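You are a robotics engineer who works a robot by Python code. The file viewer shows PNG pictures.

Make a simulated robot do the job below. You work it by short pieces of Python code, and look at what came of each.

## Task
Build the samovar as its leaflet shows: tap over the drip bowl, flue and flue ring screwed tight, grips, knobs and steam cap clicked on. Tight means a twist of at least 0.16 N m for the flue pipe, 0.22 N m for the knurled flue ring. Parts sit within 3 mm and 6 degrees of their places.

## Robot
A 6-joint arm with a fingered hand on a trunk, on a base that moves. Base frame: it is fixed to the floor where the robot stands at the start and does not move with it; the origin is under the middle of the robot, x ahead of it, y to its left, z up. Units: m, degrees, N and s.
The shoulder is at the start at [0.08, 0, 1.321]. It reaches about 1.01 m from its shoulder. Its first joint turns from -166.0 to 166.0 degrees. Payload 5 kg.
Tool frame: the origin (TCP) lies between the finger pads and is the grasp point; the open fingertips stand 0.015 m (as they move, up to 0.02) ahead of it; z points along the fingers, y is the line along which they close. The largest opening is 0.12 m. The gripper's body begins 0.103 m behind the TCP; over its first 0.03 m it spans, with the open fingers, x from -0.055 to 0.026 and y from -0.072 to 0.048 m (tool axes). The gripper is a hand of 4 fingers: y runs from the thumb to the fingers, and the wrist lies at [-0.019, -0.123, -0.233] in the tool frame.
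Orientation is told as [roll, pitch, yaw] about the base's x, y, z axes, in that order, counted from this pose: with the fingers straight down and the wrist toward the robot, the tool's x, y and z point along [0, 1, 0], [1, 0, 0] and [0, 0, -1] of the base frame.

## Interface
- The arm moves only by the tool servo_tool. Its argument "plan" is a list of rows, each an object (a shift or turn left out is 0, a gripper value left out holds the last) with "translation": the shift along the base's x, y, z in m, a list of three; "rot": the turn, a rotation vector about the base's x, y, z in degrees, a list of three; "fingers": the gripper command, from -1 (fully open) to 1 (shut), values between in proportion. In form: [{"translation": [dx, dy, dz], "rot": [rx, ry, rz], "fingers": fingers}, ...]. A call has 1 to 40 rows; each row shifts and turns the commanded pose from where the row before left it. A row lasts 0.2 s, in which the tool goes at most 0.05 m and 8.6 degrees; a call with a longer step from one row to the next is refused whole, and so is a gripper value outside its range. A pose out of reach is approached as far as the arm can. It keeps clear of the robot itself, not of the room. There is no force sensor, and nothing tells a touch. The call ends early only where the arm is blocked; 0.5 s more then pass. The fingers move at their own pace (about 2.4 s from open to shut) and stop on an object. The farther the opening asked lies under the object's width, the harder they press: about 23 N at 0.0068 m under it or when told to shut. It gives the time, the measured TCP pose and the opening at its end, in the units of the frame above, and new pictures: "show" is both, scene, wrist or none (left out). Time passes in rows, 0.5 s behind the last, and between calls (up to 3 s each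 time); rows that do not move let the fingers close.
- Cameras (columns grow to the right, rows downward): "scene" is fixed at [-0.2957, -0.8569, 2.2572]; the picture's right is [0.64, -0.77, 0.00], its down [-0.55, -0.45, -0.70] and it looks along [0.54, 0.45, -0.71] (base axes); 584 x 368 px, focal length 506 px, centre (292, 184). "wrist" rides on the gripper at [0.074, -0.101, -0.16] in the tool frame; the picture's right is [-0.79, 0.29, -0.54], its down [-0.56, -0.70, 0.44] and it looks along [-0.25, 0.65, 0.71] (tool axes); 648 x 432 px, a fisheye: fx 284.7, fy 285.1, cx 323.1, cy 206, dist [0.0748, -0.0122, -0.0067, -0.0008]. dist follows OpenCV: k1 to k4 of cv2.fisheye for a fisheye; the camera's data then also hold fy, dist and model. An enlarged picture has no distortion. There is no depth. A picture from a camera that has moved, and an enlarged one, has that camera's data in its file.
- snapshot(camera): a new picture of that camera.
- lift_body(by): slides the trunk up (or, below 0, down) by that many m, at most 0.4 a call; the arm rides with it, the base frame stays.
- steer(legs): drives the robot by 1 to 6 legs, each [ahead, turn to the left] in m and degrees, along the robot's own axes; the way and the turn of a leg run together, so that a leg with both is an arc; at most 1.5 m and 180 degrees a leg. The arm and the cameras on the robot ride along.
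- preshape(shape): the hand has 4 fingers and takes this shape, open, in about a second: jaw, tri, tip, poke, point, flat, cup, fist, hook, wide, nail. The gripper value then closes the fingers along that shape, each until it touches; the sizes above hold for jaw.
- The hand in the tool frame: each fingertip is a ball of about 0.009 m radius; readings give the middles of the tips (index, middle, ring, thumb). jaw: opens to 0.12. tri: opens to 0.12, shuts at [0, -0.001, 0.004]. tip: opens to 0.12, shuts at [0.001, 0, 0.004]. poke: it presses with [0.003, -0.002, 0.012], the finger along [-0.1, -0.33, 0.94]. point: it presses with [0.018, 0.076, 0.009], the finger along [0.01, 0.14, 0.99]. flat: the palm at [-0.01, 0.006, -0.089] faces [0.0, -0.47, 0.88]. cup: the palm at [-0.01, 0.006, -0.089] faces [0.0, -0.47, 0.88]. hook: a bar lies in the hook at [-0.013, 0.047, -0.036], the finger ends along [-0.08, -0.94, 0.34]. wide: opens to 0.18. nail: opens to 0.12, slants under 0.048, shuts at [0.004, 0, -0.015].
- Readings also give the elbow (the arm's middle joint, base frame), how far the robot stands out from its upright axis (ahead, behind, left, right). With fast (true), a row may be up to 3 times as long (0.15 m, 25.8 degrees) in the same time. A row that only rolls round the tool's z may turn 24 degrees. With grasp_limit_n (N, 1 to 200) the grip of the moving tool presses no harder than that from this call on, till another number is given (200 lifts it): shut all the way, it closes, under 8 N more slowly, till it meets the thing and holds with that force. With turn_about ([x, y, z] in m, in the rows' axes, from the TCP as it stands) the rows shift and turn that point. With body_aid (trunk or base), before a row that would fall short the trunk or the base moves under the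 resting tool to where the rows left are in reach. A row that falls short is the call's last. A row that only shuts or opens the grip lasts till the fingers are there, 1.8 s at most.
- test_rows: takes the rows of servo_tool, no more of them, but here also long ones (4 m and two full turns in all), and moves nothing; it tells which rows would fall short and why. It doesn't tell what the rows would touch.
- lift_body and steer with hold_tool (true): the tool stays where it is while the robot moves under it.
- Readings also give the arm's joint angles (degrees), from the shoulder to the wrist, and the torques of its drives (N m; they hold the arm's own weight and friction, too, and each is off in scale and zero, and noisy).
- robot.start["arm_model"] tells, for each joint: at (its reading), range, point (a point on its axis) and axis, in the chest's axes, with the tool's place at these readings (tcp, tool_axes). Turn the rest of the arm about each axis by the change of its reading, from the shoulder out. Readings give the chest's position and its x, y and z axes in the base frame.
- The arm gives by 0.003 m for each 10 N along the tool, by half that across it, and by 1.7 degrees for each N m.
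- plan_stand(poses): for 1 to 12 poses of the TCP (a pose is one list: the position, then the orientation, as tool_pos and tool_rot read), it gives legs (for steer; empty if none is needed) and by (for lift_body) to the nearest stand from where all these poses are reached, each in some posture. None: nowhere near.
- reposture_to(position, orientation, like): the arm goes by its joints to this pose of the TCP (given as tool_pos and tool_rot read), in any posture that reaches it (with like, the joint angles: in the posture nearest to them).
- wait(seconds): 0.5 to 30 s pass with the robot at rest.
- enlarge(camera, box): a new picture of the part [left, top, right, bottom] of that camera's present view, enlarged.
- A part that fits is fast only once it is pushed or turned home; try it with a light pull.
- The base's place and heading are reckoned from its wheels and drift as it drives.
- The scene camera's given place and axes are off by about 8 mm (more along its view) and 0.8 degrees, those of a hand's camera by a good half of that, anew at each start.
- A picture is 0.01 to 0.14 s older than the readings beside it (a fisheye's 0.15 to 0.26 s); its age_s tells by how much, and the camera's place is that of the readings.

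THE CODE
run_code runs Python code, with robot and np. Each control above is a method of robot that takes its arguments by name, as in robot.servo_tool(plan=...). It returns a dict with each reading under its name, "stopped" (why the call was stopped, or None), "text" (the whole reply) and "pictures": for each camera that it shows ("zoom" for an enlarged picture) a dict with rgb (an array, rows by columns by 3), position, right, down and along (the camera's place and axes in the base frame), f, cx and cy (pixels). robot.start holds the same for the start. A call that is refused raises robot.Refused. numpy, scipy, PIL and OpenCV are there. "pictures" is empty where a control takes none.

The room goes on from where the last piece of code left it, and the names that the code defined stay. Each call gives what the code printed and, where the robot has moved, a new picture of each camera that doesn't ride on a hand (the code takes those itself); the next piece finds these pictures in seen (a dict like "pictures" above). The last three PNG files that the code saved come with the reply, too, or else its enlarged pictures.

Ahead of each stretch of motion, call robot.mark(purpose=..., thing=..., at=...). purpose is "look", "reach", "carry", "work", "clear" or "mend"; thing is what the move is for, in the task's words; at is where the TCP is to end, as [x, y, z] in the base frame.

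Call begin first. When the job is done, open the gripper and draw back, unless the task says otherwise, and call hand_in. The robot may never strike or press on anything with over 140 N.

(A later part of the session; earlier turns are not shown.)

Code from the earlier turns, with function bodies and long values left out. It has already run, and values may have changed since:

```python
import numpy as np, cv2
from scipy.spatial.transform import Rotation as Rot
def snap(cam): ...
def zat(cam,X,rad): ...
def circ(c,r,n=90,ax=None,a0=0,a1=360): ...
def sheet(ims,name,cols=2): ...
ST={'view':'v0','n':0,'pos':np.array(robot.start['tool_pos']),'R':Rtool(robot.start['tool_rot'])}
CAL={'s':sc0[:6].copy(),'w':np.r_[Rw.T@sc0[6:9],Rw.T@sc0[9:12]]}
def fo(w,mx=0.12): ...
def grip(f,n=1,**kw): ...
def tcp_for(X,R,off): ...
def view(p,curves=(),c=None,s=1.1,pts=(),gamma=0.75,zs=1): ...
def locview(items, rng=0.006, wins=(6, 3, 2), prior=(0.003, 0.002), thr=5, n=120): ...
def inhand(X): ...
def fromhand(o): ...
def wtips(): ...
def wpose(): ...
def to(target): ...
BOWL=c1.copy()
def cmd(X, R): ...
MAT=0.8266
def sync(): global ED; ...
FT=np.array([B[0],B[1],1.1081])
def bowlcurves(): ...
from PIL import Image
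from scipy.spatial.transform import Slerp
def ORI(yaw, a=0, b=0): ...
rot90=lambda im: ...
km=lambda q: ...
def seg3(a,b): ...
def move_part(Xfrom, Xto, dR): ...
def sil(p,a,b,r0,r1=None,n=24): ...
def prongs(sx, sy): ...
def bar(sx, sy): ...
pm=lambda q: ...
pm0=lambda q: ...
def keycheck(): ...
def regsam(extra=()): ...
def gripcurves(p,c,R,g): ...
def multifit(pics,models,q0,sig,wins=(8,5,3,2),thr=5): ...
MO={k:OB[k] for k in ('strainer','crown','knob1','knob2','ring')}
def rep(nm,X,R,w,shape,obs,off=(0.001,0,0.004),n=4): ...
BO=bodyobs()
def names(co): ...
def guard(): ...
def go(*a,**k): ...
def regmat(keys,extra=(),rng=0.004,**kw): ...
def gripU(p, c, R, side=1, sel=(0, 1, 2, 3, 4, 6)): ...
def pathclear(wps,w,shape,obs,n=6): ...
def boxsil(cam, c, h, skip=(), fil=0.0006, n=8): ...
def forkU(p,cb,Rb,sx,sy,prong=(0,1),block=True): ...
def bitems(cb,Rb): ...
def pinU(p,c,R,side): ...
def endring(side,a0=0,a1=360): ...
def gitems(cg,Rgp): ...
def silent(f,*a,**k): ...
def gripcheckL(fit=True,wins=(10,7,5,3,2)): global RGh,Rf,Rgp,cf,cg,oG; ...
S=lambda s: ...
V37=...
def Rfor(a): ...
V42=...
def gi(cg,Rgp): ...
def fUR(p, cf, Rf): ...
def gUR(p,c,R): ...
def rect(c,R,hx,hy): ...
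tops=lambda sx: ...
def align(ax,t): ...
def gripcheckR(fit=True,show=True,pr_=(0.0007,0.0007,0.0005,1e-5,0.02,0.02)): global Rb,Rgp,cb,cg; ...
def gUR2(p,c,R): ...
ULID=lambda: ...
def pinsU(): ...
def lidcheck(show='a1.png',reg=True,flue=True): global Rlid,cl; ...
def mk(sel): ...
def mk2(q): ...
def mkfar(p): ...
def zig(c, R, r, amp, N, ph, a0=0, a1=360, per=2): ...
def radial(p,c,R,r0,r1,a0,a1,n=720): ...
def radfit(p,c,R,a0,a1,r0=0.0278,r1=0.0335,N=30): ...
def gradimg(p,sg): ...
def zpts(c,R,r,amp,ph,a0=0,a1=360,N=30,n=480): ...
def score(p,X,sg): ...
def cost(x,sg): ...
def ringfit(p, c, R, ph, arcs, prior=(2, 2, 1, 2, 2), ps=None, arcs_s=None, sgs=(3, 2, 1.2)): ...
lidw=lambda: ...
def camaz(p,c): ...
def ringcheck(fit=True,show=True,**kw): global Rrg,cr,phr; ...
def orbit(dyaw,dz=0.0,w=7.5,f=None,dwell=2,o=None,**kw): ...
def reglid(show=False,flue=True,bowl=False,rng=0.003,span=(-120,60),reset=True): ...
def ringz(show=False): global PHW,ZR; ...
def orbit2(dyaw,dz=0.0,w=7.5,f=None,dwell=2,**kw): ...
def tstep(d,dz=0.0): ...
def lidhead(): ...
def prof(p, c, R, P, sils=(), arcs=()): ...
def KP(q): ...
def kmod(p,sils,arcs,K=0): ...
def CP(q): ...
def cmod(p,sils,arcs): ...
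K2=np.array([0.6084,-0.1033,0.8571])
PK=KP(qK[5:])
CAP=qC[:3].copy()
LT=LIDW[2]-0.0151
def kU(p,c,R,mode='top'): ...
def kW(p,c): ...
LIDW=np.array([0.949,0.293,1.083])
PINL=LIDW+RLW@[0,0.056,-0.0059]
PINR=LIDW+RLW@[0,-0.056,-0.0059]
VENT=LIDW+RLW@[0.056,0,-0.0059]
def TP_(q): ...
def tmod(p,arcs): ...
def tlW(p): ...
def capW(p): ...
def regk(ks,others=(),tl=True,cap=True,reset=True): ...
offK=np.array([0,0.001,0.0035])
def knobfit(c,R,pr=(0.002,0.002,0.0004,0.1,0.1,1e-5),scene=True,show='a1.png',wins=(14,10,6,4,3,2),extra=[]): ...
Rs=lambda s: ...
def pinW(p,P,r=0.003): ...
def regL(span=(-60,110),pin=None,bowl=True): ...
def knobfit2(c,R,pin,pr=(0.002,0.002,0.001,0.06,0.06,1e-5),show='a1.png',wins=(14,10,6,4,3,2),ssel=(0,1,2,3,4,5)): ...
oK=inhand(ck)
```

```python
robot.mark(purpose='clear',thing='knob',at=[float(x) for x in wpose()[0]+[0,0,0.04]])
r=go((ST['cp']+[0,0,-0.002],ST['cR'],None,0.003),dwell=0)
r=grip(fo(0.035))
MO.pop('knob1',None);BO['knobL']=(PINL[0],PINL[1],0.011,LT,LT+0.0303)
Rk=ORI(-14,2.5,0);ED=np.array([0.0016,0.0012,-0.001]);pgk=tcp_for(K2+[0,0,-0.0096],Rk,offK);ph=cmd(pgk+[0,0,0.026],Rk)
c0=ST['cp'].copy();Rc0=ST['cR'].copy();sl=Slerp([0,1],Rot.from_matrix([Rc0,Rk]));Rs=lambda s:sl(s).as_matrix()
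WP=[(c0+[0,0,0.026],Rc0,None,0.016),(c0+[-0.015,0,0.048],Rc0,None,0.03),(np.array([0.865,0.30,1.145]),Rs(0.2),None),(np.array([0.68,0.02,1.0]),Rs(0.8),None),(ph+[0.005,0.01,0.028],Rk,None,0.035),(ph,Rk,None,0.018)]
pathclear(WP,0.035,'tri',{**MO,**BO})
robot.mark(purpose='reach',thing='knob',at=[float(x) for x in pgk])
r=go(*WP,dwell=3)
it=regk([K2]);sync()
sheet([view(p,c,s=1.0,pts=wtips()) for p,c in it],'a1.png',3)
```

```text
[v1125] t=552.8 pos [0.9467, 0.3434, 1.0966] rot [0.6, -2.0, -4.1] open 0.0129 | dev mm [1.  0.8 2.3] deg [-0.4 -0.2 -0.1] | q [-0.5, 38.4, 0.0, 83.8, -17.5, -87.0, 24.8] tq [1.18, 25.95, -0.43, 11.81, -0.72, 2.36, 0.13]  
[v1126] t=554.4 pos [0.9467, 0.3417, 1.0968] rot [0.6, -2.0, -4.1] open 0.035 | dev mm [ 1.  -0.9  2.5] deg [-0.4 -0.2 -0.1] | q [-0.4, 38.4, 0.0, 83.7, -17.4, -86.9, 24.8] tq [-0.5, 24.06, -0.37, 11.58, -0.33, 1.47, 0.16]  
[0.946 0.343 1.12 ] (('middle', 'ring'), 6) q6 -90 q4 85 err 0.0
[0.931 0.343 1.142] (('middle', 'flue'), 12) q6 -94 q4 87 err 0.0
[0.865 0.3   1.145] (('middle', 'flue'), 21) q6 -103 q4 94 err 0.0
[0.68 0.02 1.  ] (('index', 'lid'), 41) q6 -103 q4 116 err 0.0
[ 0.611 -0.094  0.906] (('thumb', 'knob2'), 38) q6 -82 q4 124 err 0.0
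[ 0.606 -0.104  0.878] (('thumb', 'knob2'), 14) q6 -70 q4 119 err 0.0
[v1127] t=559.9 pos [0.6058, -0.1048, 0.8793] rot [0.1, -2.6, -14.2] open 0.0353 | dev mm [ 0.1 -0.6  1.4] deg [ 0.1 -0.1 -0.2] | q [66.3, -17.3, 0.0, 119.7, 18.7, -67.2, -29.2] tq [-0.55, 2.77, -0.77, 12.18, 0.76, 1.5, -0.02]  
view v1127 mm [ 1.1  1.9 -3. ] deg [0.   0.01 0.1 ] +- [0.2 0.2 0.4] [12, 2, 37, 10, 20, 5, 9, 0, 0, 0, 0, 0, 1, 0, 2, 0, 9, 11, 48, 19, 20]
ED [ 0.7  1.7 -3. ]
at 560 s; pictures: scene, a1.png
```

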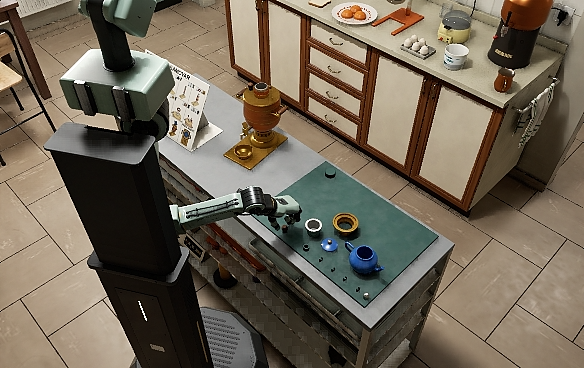

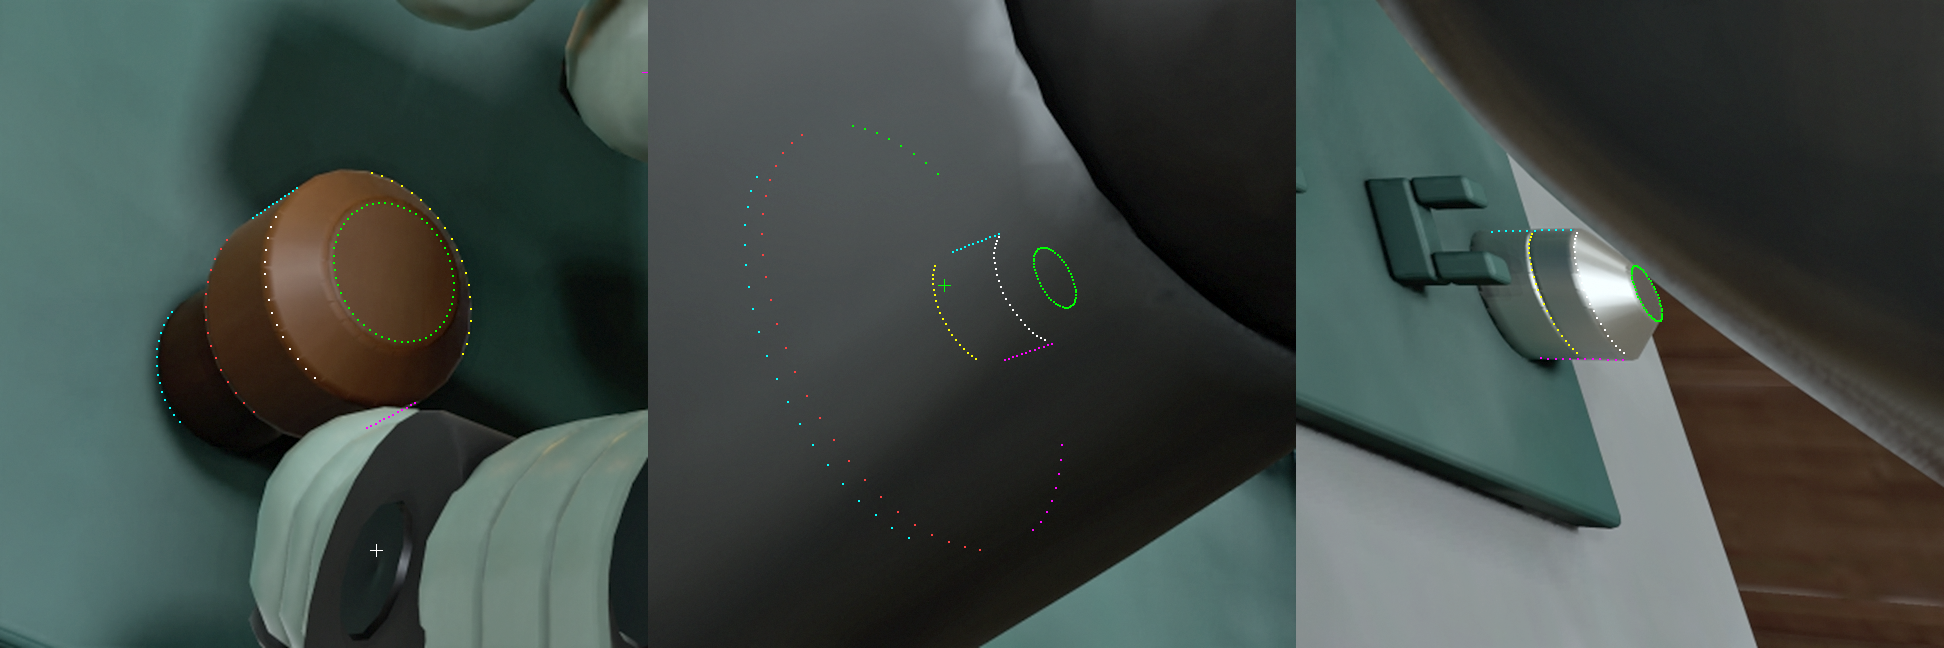

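```python
ED=np.array([0.0013,0.0015,-0.002]);pc_=cmd(pgk,Rk)
r=go((pc_+[0,0,0.009],Rk,None,0.014),(pc_,Rk,None,0.007),dwell=2)
it=regk([K2],tl=False);e_=wpose()[0]-pgk;print(e_*1e3,inhand(K2+[0,0,-0.0096]))
if np.hypot(*e_[:2])>0.0008 or abs(e_[2])>0.0015:
    r=go((to(pgk),ST['cR'],None,0.003),dwell=1);it=regk([K2],tl=False);print(inhand(K2+[0,0,-0.0096]))
r=grip(1,grasp_limit_n=6);r=grip(1,grasp_limit_n=9);print(r['fingertips'])
it=regk([],tl=False)
ck,Rkn=knobfit(K2,np.eye(3),pr=(0.002,0.002,0.0002,0.1,0.1,1e-5),scene=False);print((ck-K2)*1e3,inhand(ck))
```

```text
[v1128] t=561.4 pos [0.6066, -0.1048, 0.8555] rot [0.2, -2.6, -14.2] open 0.0353 | dev mm [ 0.6 -0.3  2.6] deg [ 0.2 -0.1 -0.2] | q [66.1, -17.4, 0.0, 115.7, 19.2, -63.3, -30.4] tq [-0.4, 3.0, -1.32, 11.14, 0.92, 1.36, -0.02]  
view v1128 mm [ 0.4  2.5 -5. ] deg [-0.01  0.    0.05] +- [0.2 0.3 0.4] [12, 12, 33, 5, 19, 11, 2, 1, 11, 4, 4, 11]
[ 0.8815  0.1925 -0.2708] [-0.0004  0.0002  0.0032]
[v1129] t=562.3 pos [0.6074, -0.1052, 0.8564] rot [0.1, -2.6, -14.2] open 0.0353 | dev mm [ 2.3 -0.5  3.2] deg [ 0.1 -0.1 -0.2] | q [66.3, -17.5, 0.0, 115.8, 19.3, -63.4, -30.7] tq [-1.49, 3.33, -1.17, 11.56, 0.77, 1.22, -0.02]  
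view v1129 mm [ 1.   2.5 -4.5] deg [-0.05  0.02  0.03] +- [0.2 0.3 0.4] [12, 12, 31, 7, 19, 8, 1, 0, 11, 8, 4, 9]
[0.0002 0.0009 0.0037]
[v1130] t=564.0 pos [0.6075, -0.1052, 0.8563] rot [0.1, -2.6, -14.2] open 0.0115 | dev mm [ 2.4 -0.5  3.1] deg [ 0.1 -0.1 -0.2] | q [66.3, -17.5, 0.0, 115.8, 19.3, -63.4, -30.6] tq [0.1, 3.16, -1.56, 11.11, 0.95, 1.27, -0.11]  
[v1131] t=564.7 pos [0.6073, -0.1051, 0.8566] rot [0.1, -2.6, -14.2] open 0.0099 | dev mm [ 2.2 -0.4  3.4] deg [ 0.1 -0.1 -0.2] | q [66.3, -17.5, 0.0, 115.8, 19.3, -63.4, -30.6] tq [0.37, 3.61, -0.98, 11.9, 0.81, 1.32, -0.11]  
[[0.0128, 0.0129, 0.0047], [-0.0109, 0.012, 0.0054], [-0.0327, -0.0074, -0.0767], [0.0, -0.0192, 0.0038]]
view v1131 mm [ 1.1  1.3 -4.3] deg [ 0.04 -0.01  0.01] +- [0.8 2.6 1.2] [1, 11, 7, 3, 12]
c [ 0.6076 -0.1027  0.8573] tilt [-1.78  2.82] hd -0.05 +- [0.1 0.1 0.1] [0.11 0.17 0.  ] | e [ 1.1  1.3 -4.3] [ 0.04 -0.01  0.01] [9, 1, 31, 9, 12, 14, 15]
[-0.7874  0.6462  0.1758] [ 0.0017  0.0001 -0.0058]
at 565 s; pictures: scene, a1.png
```

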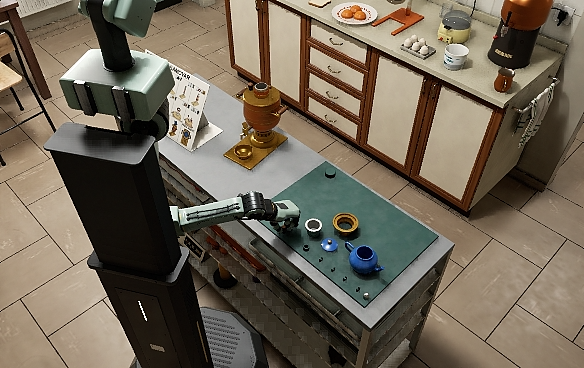

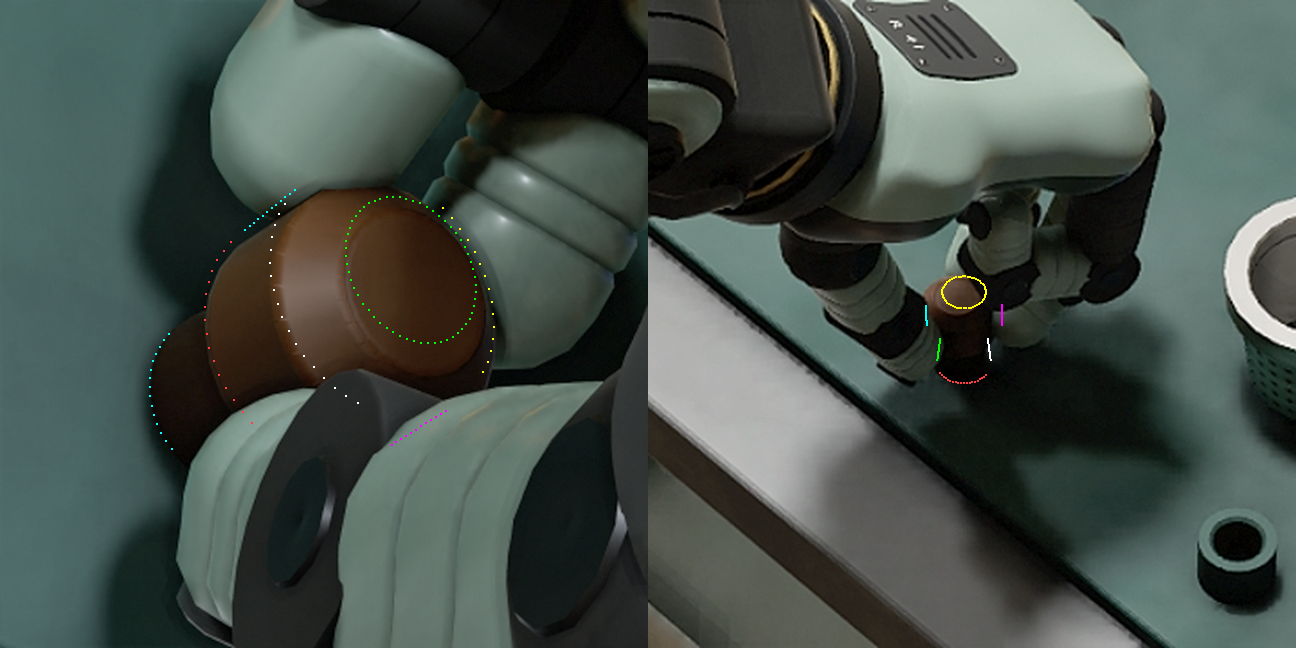

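```python
ck,Rkn=knobfit(fromhand([0.0012,-0.0012,-0.006]),np.eye(3),pr=(0.001,0.001,0.0002,0.05,0.05,1e-5),scene=False,wins=(7,5,4,3,2),show='a3.png');oK=inhand(ck);RKh=wpose()[1].T@Rkn;print(oK)
Rt=align(Rkn[:,2],np.array([0,0,1.]))@ST['cR'];ED_=np.array([0.002,0.005,-0.002])
Xh=PINR+[0,0,0.007+0.0303];ph=Xh-Rt@oK-ED_
c0=ST['cp'].copy();Rc0=ST['cR'].copy();sl=Slerp([0,1],Rot.from_matrix([Rc0,Rt]));Rs=lambda s:sl(s).as_matrix()
WP=[(c0+[0,0,0.012],Rc0,None,0.012),(c0+[0.003,0.012,0.06],Rc0,None,0.03),(np.array([0.75,0.06,1.07]),Rs(0.5),None),(np.array([0.895,0.185,1.135]),Rs(0.9),None),(ph+[-0.008,-0.01,0.018],Rt,None,0.025),(ph,Rt,None,0.012)]
MO.pop('knob2',None)
pathclear(WP,0.013,'tri',{**MO,**BO})
robot.mark(purpose='carry',thing='knob',at=[float(x) for x in np.r_[PINR[:2],LT+0.025]])
r=go(*WP,dwell=3);print(r['fingertips'])
it=regL(span=(-60,100),pin=None)
pw=snap('wrist');Image.fromarray(pw['rgb']).resize((1296,864)).save('a2.png')
ck=fromhand(oK);Rkn=wpose()[1]@RKh
pz=zat('wrist',ck+[0,0,-0.024],0.033);pzs=zat('scene',ck+[0,0,-0.024],0.04)
sheet([view(it[0][0],it[0][1],s=1.0)]+[view(p,[ck+u@Rkn.T for u in prof(p,ck,Rkn,PK,[(1,2),(3,4)],[(0,0,359),(4,-80,80)])]+pinW(p,PINR),s=1.0) for p in (pz,pzs)],'a1.png',3)
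```

```text
c [ 0.6059 -0.1029  0.8574] tilt [-1.15 -0.33] hd 0.0 +- [0.1 0.1 0.1] [0.09 0.14 0.  ] | e [ 1.1  1.3 -4.3] [ 0.04 -0.01  0.01] [12, 3, 43, 10, 14, 14, 15]
[ 0.001  -0.0015 -0.006 ]
[ 0.605 -0.105  0.865] (('index', 'mat'), 14) q6 -65 q4 116 err 0.0
[ 0.608 -0.093  0.913] (('index', 'mat'), 33) q6 -72 q4 119 err 0.0
[0.75 0.06 1.07] (('middle', 'strainer'), 98) q6 -99 q4 129 err 0.0
[0.895 0.185 1.135] (('index', 'lid'), 59) q6 -102 q4 107 err 0.0
[0.942 0.221 1.128] (('index', 'flue'), 32) q6 -100 q4 95 err 0.0
[0.95  0.231 1.11 ] (('index', 'ring'), 19) q6 -95 q4 92 err 0.0
[v1132] t=570.1 pos [0.9517, 0.2314, 1.1133] rot [1.1, -2.1, -14.0] open 0.0096 | dev mm [1.3 0.6 2.9] deg [ 0.  -0.2  0. ] | q [8.0, 35.8, 0.0, 92.0, -18.0, -92.4, 24.5] tq [-0.23, 21.71, -1.37, 10.62, -0.21, 1.52, 0.03]  
[[0.0128, 0.0129, 0.0047], [-0.0109, 0.012, 0.0054], [-0.0326, -0.0051, -0.077], [0.0, -0.0192, 0.0038]]
view v1132 mm [ 1.8  5.4 -2.3] deg [-0.11  0.08  0.07] +- [0.1 0.1 0.4] [112, 110, 102]
at 570 s; pictures: scene, a3.png, a2.png, a1.png
```

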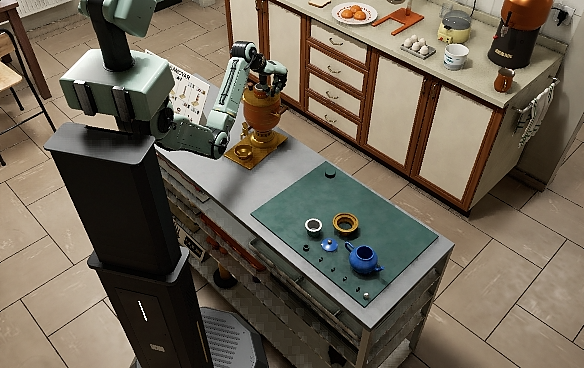

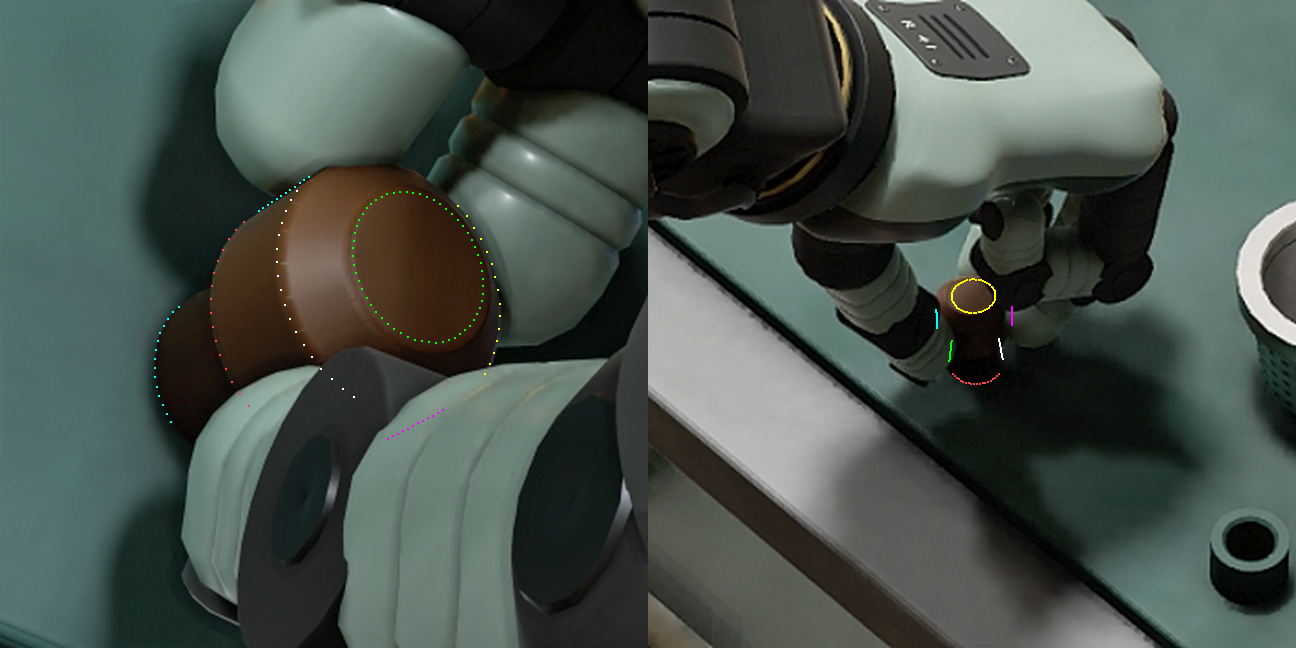

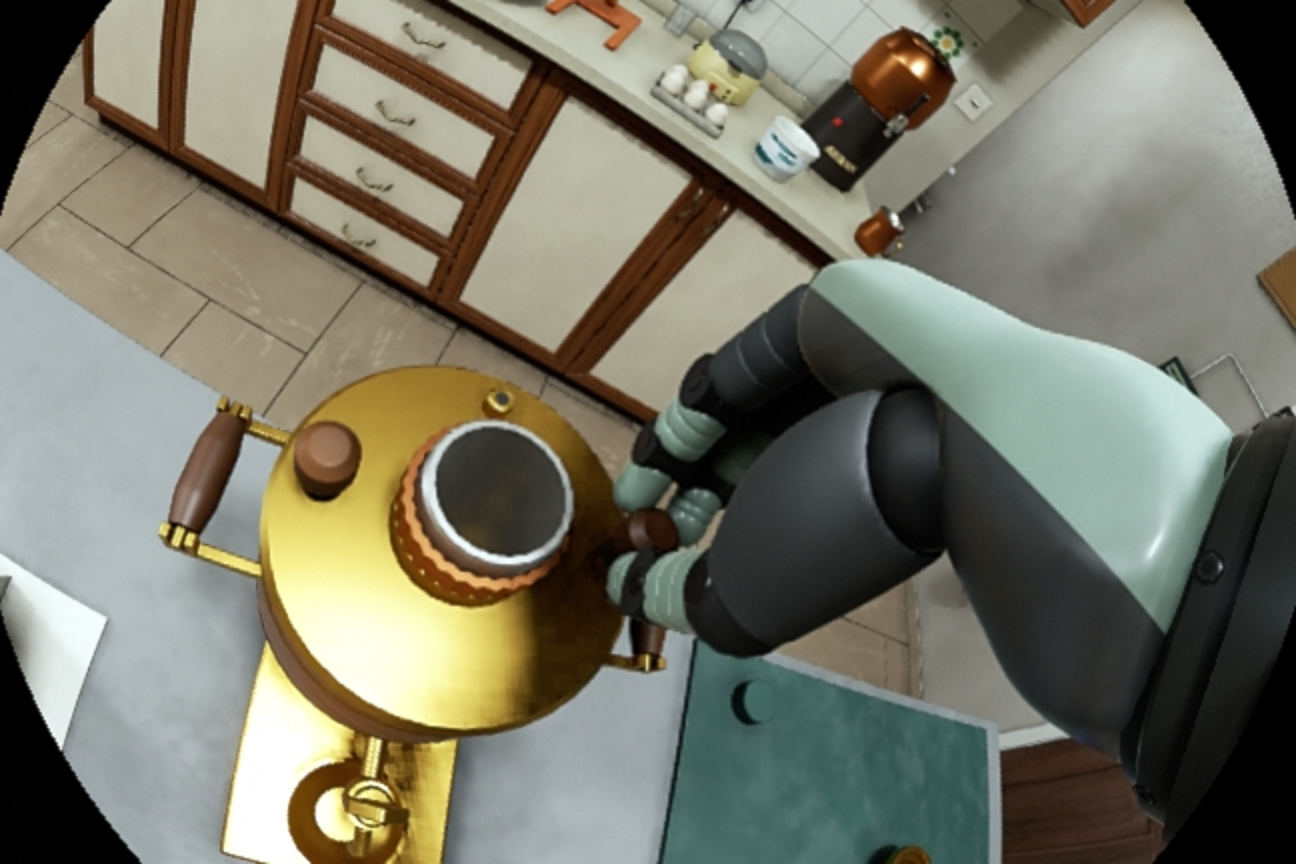

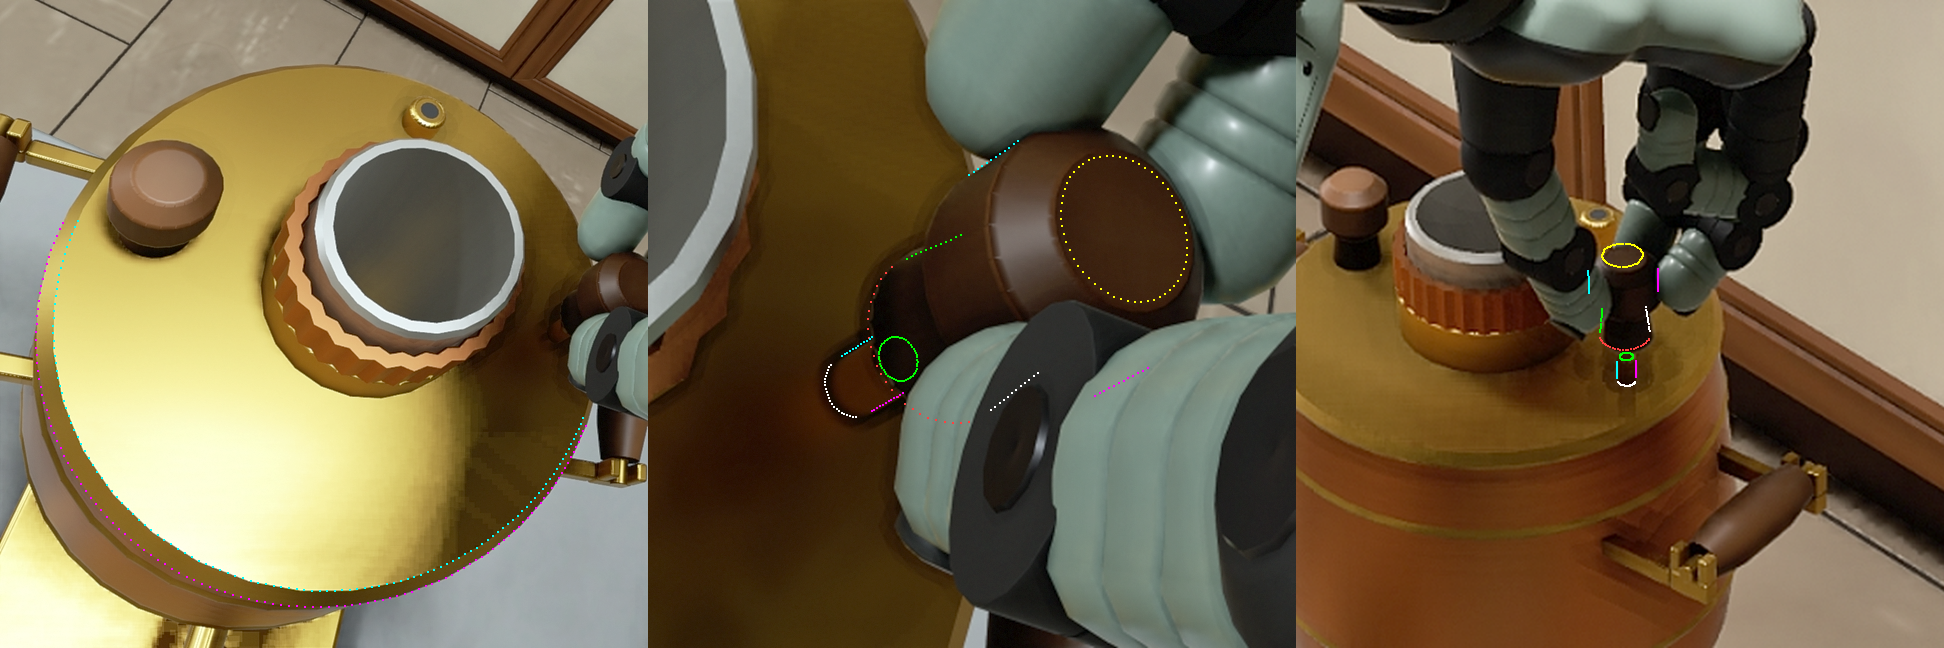

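```python
def regF(span=(-150,90)):
    CAL[ST['view']]=np.r_[0.0013,0.005,-0.0032,0,0,0]
    pL=zat('wrist',LIDW+[0,0,-0.015],0.09);a=camaz(pL,LIDW)
    it=[(pL,[circ(LIDW+[0,0,-0.0151],0.0721,160,a0=a+span[0],a1=a+span[1]),circ(LIDW+[0,0,-0.0182],0.0751,120,a0=a-80,a1=a+span[1])]),(zat('wrist',BOWL,0.055),bowlcurves()[1:])]
    silent(locview,it,rng=0.003)
    it.append((zat('wrist',FT,0.035),[circ(FT,0.0224,120)]));locview(it,rng=0.0003,wins=(4,3,2));return it
it=regF();V32={'vent':zat('wrist',VENT,0.012)}
ck,Rkn=knobfit2(fromhand(oK),wpose()[1]@RKh,PINR,ssel=(1,2,3,4,5),wins=(7,5,4,3,2))
```

```text
view v1132 mm [ 1.8  5.1 -2.8] deg [-0.    0.07  0.14] +- [0.1 0.1 0.2] [86, 81, 101, 92]
base-pin mm [ 0.2 -1.   7.9] gap to lid 17.1 tilt [-1.63  1.23] in hand [ 0.0009 -0.0018 -0.0059]
at 570 s; pictures: a1.png
```

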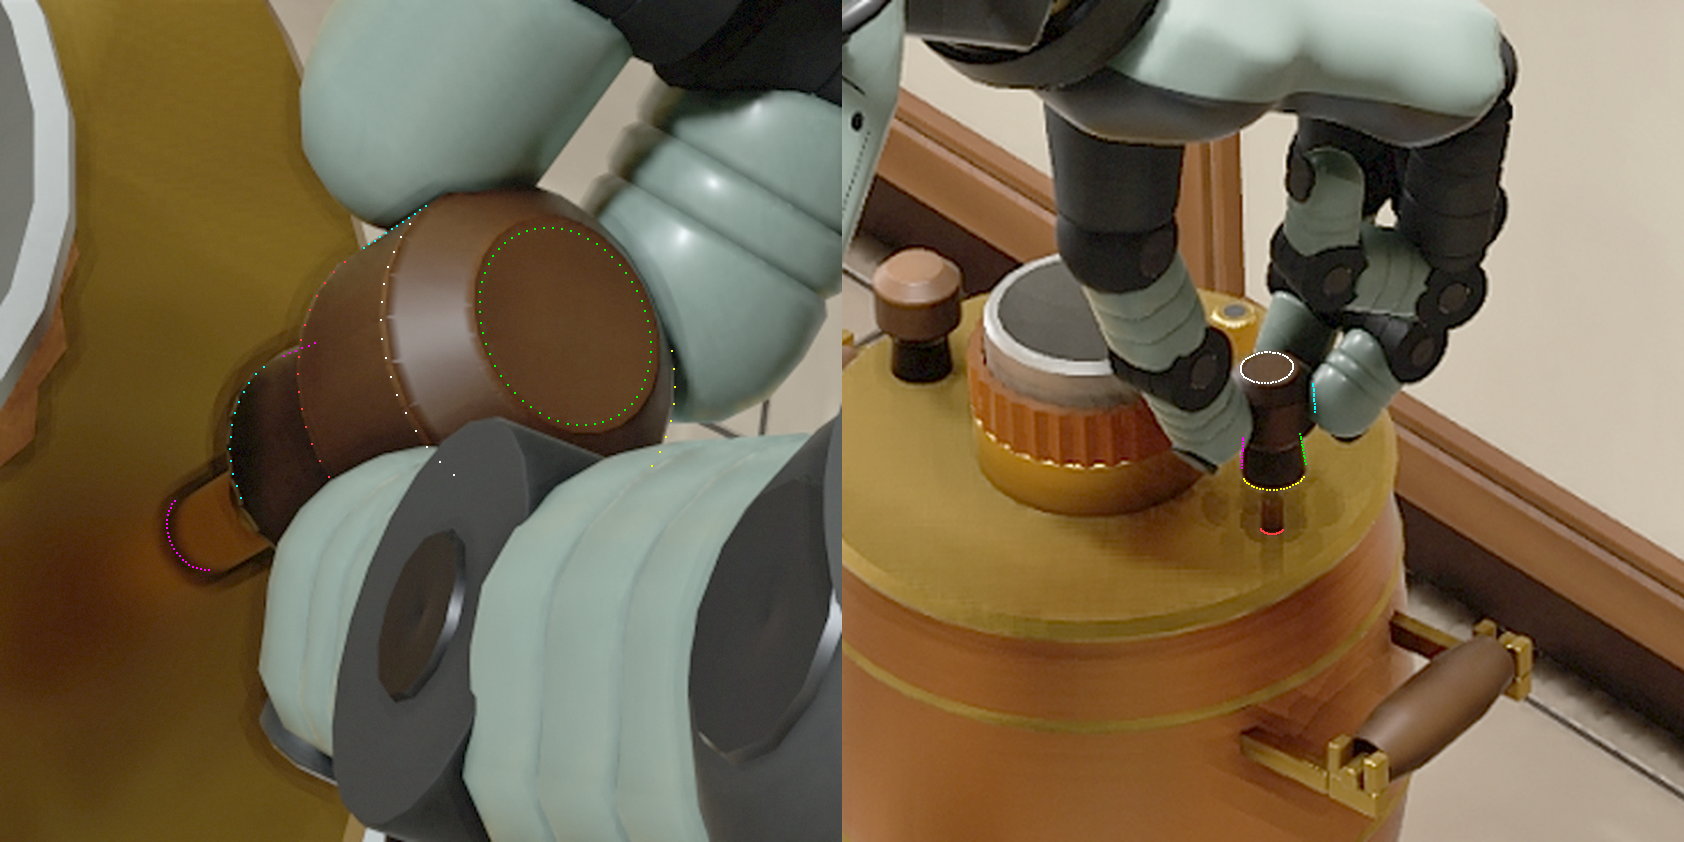

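```python
oK=inhand(ck);RKh=wpose()[1].T@Rkn
b=ck-Rkn[:,2]*0.0303
ax=Rkn[:,2]*[0.6,0.6,1];ax/=np.linalg.norm(ax)
p1,R1=move_part(b,PINR+[0,0,0.002],align(ax,np.array([0,0,1.])))
r=go((p1,R1,None,0.003),(p1+[0,0,-0.005],R1,None,0.0015),w=1.0,dwell=2)
it=silent(regF)
ck,Rkn=knobfit2(fromhand(oK),wpose()[1]@RKh,PINR,ssel=(1,2,3,4,5),wins=(7,5,4,3,2))
```

```text
[v1133] t=572.2 pos [0.9506, 0.232, 1.1019] rot [1.2, -1.0, -14.0] open 0.0096 | dev mm [-0.   0.6  2.5] deg [-0.4 -0.1  0. ] | q [8.2, 35.6, 0.0, 90.5, -17.4, -91.7, 24.9] tq [-1.14, 23.05, -1.12, 10.84, -0.47, 1.51, -0.12]  
base-pin mm [ 0.3 -0.4 -3.2] gap to lid 6.0 tilt [-0.82  1.15] in hand [ 0.001  -0.0018 -0.0058]
at 572 s; pictures: scene, a1.png
```

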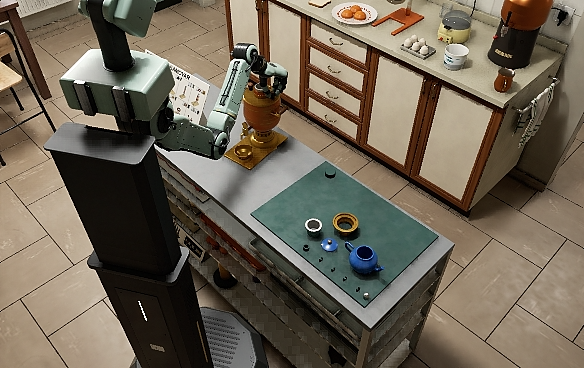

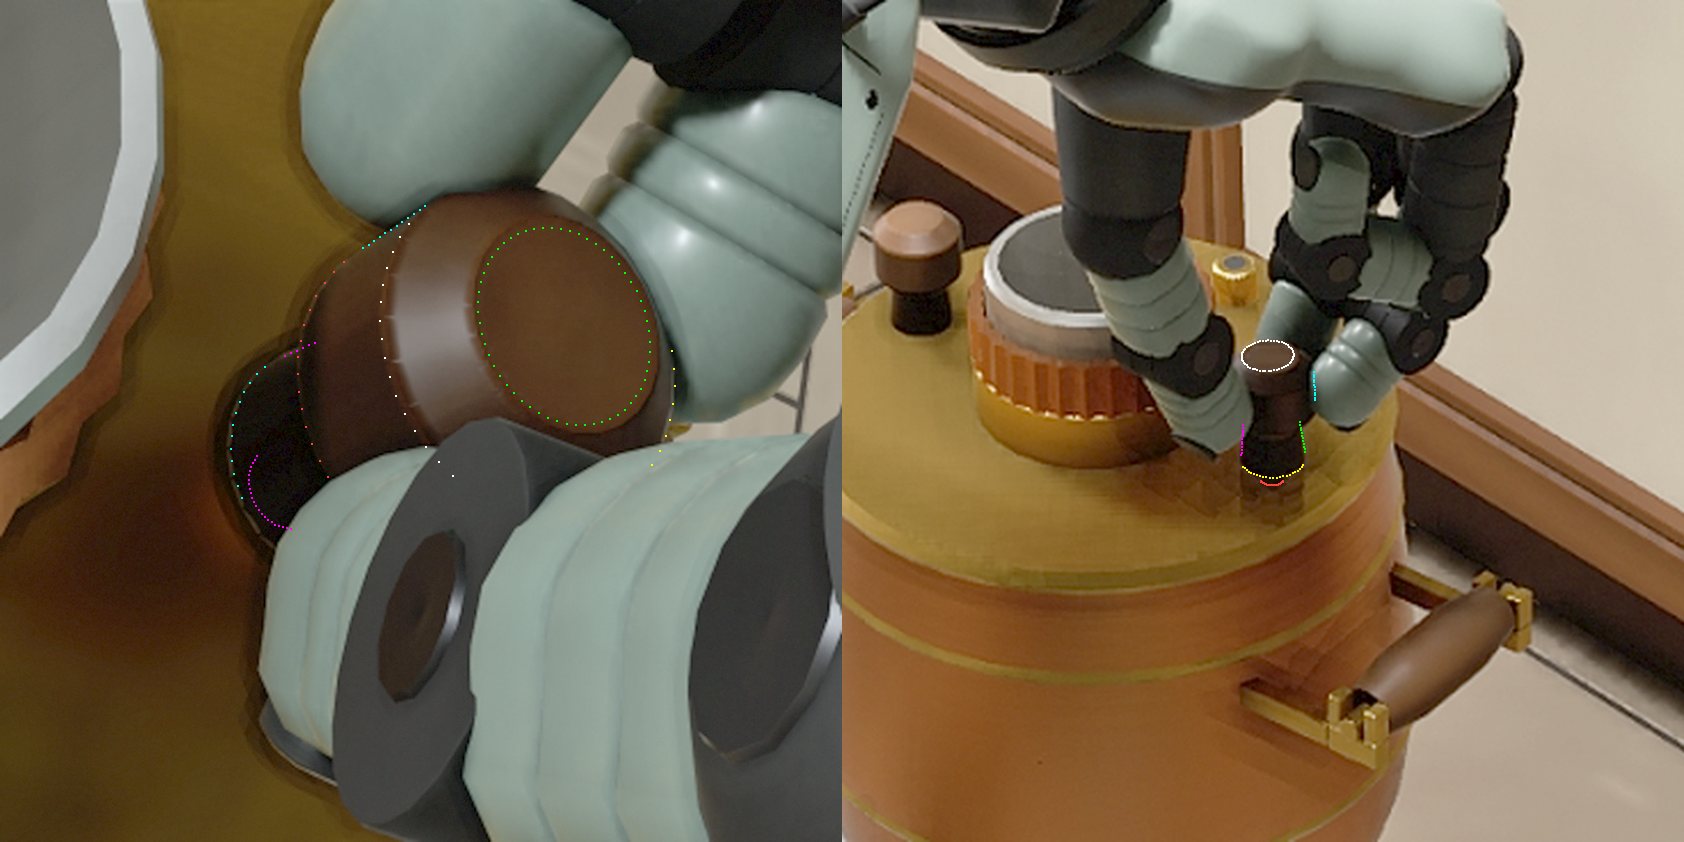

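```python
robot.mark(purpose='work',thing='knob',at=[float(x) for x in np.r_[PINR[:2],LT+0.025]])
r=go((ST['cp']+[0,0.0002,-0.0100],ST['cR'],None,0.0015),dwell=2)
it=silent(regF)
ck,Rkn=knobfit2(fromhand(oK)*[1,1,0]+[0,0,LT+0.0305],np.eye(3),PINR,ssel=(1,2,3,4,5),wins=(7,5,4,3,2));print(wpose()[0],wpose()[0]-ST['cp'])
```

```text
[v1134] t=574.7 pos [0.9508, 0.2317, 1.0946] rot [1.6, -1.0, -14.2] open 0.0115 | dev mm [0.2 0.1 5.2] deg [ 0.  -0.2 -0.1] | q [8.3, 35.0, 0.0, 90.2, -17.0, -90.7, 25.4] tq [-1.12, 18.98, -0.96, 6.69, -0.01, 1.02, -0.07]  
base-pin mm [-0.  -0.5 -8.8] gap to lid 0.4 tilt [-1.24  1.31] in hand [ 0.001  -0.0014 -0.0072]
[0.9516 0.2361 1.0914] [0.001  0.0045 0.002 ]
at 575 s; pictures: scene, a1.png
```

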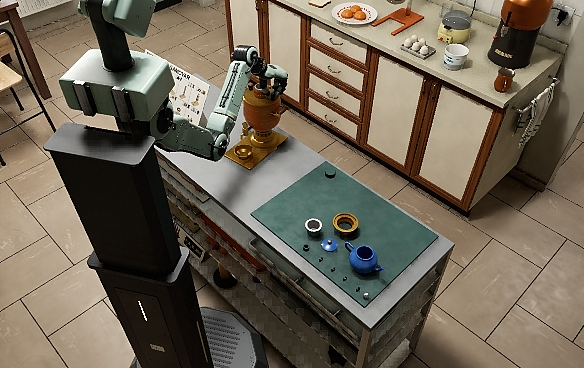

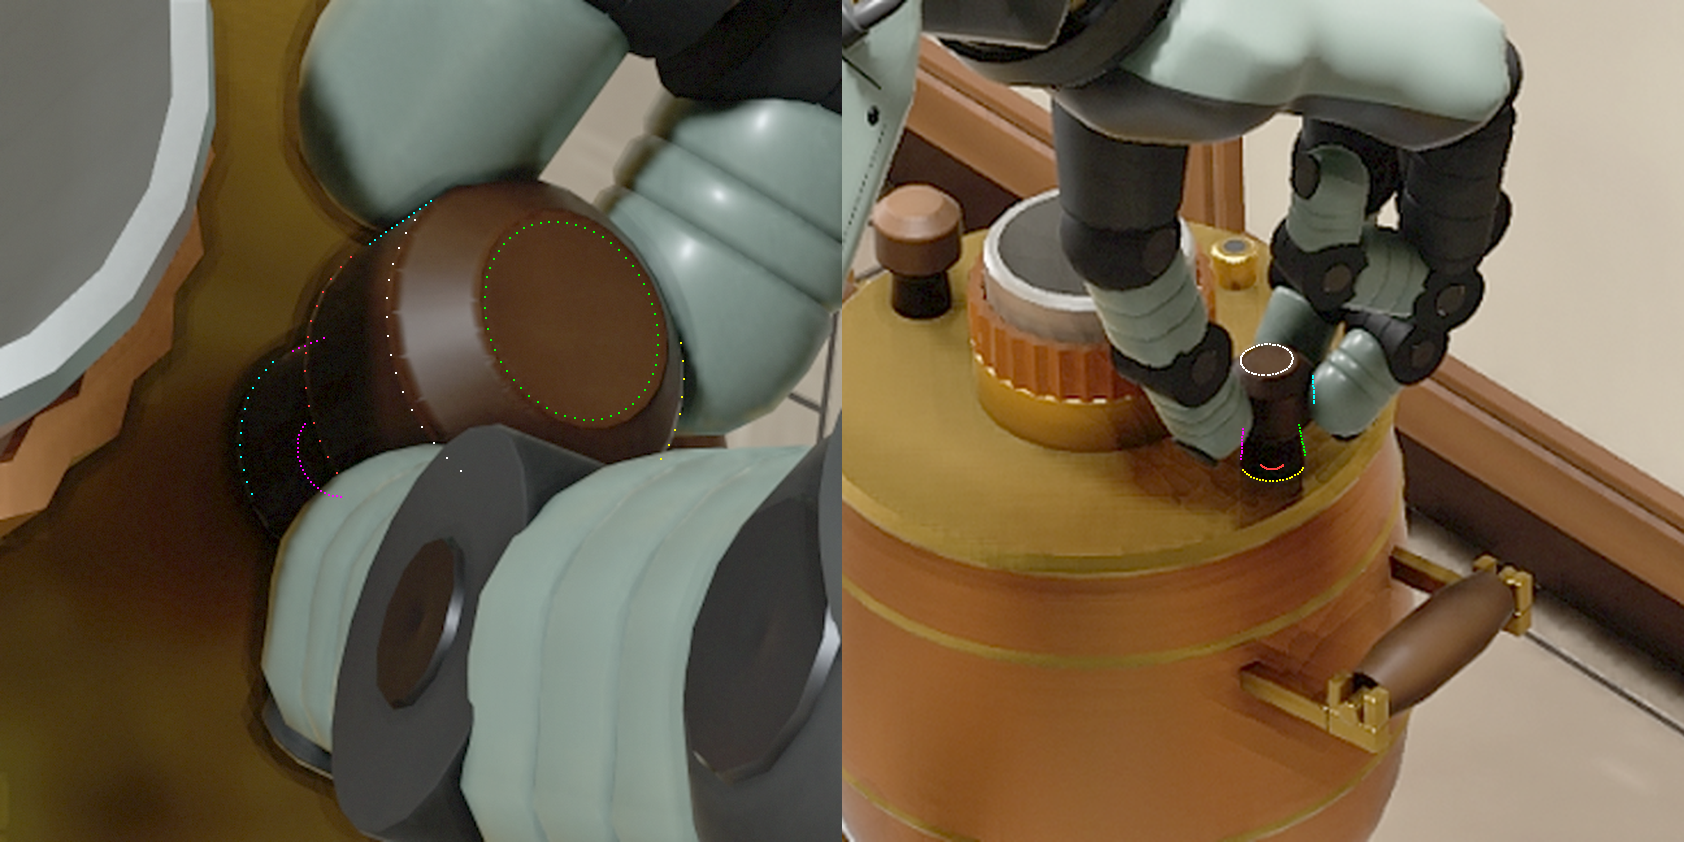

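```python
r=go((ST['cp']+[0,0,0.0068],ST['cR'],None,0.0015),dwell=2)
it=silent(regF)
ck,Rkn=knobfit2(fromhand(oK)*[1,1,0]+[0,0,LT+0.031],np.eye(3),PINR,ssel=(1,2,3,4,5),wins=(10,7,5,4,3,2),pr=(0.002,0.002,0.003,0.06,0.06,1e-5));print(wpose()[0],wpose()[0]-ST['cp'])
```

```text
[v1135] t=576.6 pos [0.9506, 0.2317, 1.0964] rot [1.4, -0.8, -14.1] open 0.0114 | dev mm [-0.   0.1  0.2] deg [-0.1 -0.  -0.1] | q [8.3, 35.2, 0.0, 90.2, -17.0, -91.2, 25.3] tq [-0.99, 25.58, -1.42, 12.02, -0.3, 2.38, 0.19]  
base-pin mm [ 0.1 -0.4 -8.9] gap to lid 0.3 tilt [-1.44  1.11] in hand [ 0.0007 -0.0016 -0.0062]
[0.9519 0.2362 1.0923] [ 0.0012  0.0047 -0.0039]
at 577 s; pictures: scene, a1.png
```

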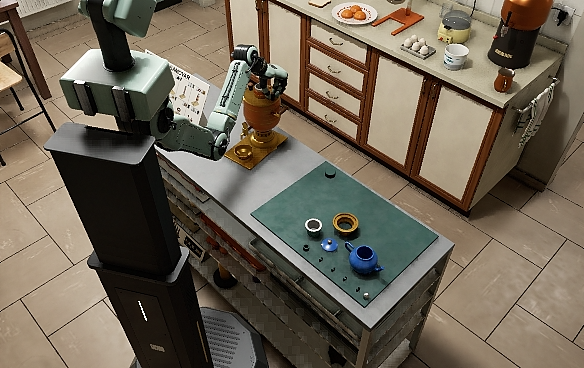

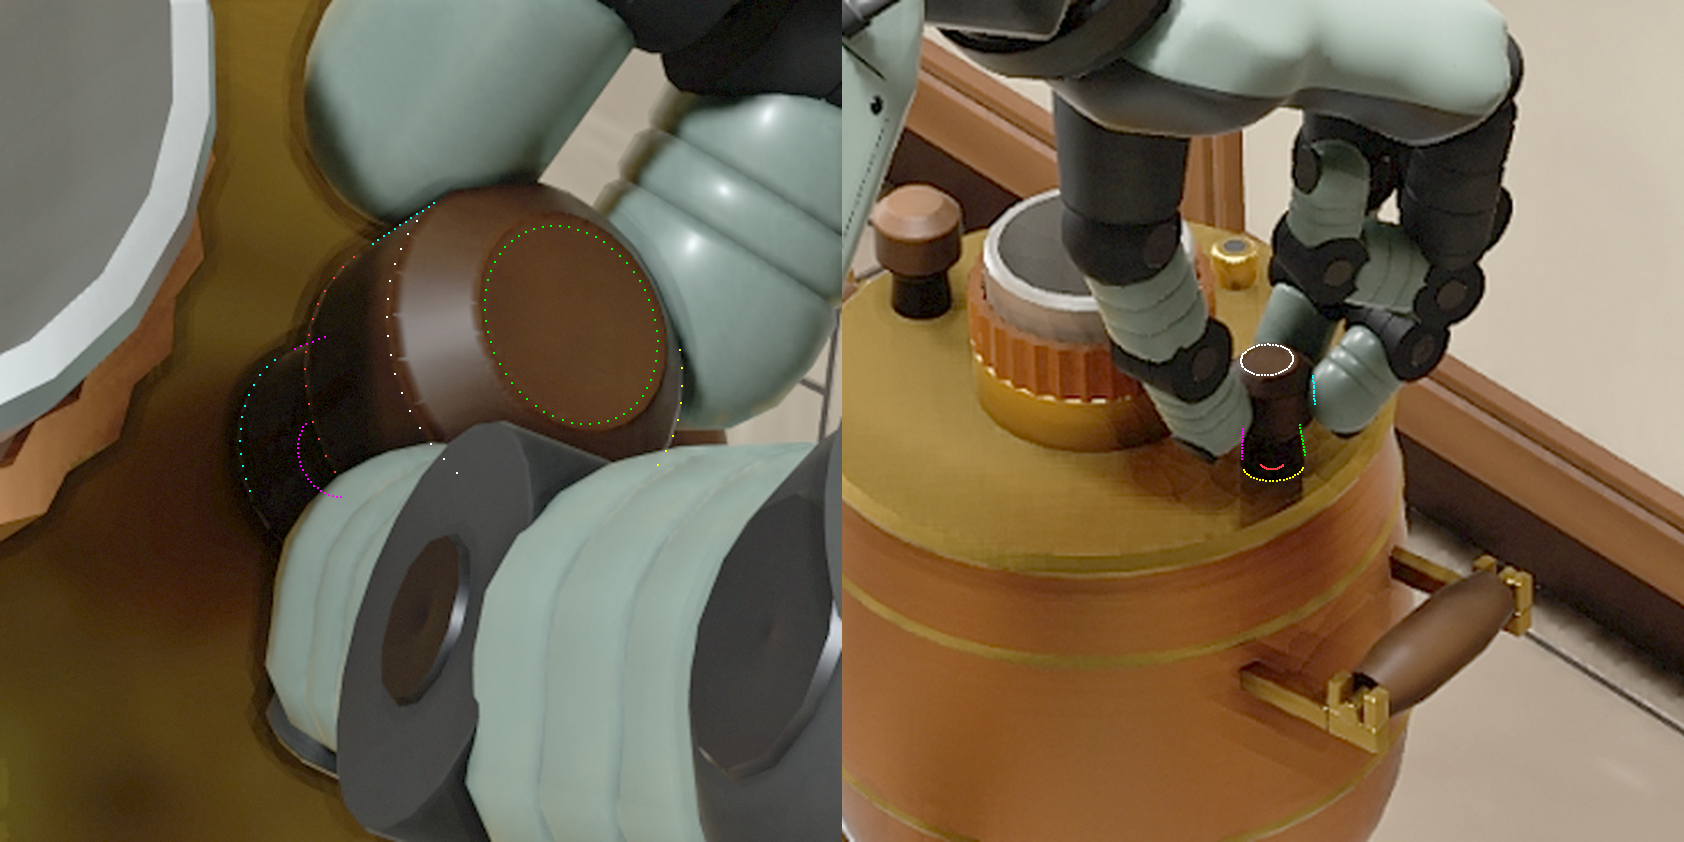

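```python
BO['knobR']=(PINR[0],PINR[1],0.011,LT,LT+0.0303)
pts2=zat('scene',[0.655,-0.42,0.87],0.11);ptw=zat('wrist',[0.655,-0.42,0.87],0.12)
sheet([view(V42['teapot'],[],s=1.0),view(V37['teapot'],[],s=1.0),view(pts2,[],s=1.0)],'a1.png',3);print(pts2['rgb'].shape)
offC=np.array([0,0.0012,0.0037])
for yw in (-75,-68,-60,-52):
    rep('vent %d'%yw,np.r_[VENT[:2],LT+0.0125],ORI(yw,2.5,0),0.030,'tri',BO,offC,4)
MO['cradle']=(0.566,-0.451,0.008,MAT,0.842);MO['cap']=(CAP[0],CAP[1],0.0095,MAT,0.849)
for yw in (-55,-42,-30):
    rep('mat %d'%yw,CAP+[0,0,-0.0097],ORI(yw,2.5,0),0.032,'tri',{k:v for k,v in MO.items() if k not in('cap',)},offC,5)
```

```text
(368, 584, 3)
vent -75 [1.005 0.296 1.084] [ -2.  72.   0.  12. -38. -91. 103.] 0.0113 [(('thumb', 'lid'), 3), (('index', 'lid'), 3), (('middle', 'lid'), 3), (('thumb', 'b0'), 8)]
vent -68 [1.004 0.296 1.084] [ -2.  72.   0.  12. -39. -88.  97.] 0.0014 [(('thumb', 'lid'), 3), (('middle', 'lid'), 3), (('index', 'lid'), 3), (('thumb', 'b0'), 8)]
vent -60 [1.004 0.296 1.084] [ -2.  61.   0.  36. -39. -93.  83.] 0.0 [(('thumb', 'lid'), 3), (('middle', 'lid'), 3), (('index', 'lid'), 3), (('thumb', 'ring'), 7)]
vent -52 [1.004 0.296 1.084] [ -2.  56.   0.  47. -39. -92.  73.] 0.0 [(('thumb', 'lid'), 3), (('thumb', 'ring'), 3), (('middle', 'lid'), 3), (('index', 'lid'), 4)]
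mat -55 [ 0.56  -0.486  0.843] [ 93.  18.   0.  74.  10. -54. -16.] 0.0 [(('thumb', 'mat'), 3), (('index', 'mat'), 3), (('middle', 'mat'), 3), (('thumb', 'cradle'), 8), (('index', 'cradle'), 35)]
mat -42 [ 0.56  -0.486  0.843] [ 96.  20.   0.  70.  22. -57. -35.] 0.0 [(('thumb', 'mat'), 3), (('index', 'mat'), 3), (('middle', 'mat'), 3), (('thumb', 'cradle'), 14), (('index', 'cradle'), 31)]
mat -30 [ 0.56  -0.486  0.843] [ 98.  24.   0.  65.  30. -62. -51.] 0.0 [(('thumb', 'mat'), 3), (('index', 'mat'), 3), (('middle', 'mat'), 3), (('thumb', 'cradle'), 19), (('index', 'cradle'), 27)]
at 577 s; pictures: a1.png
```

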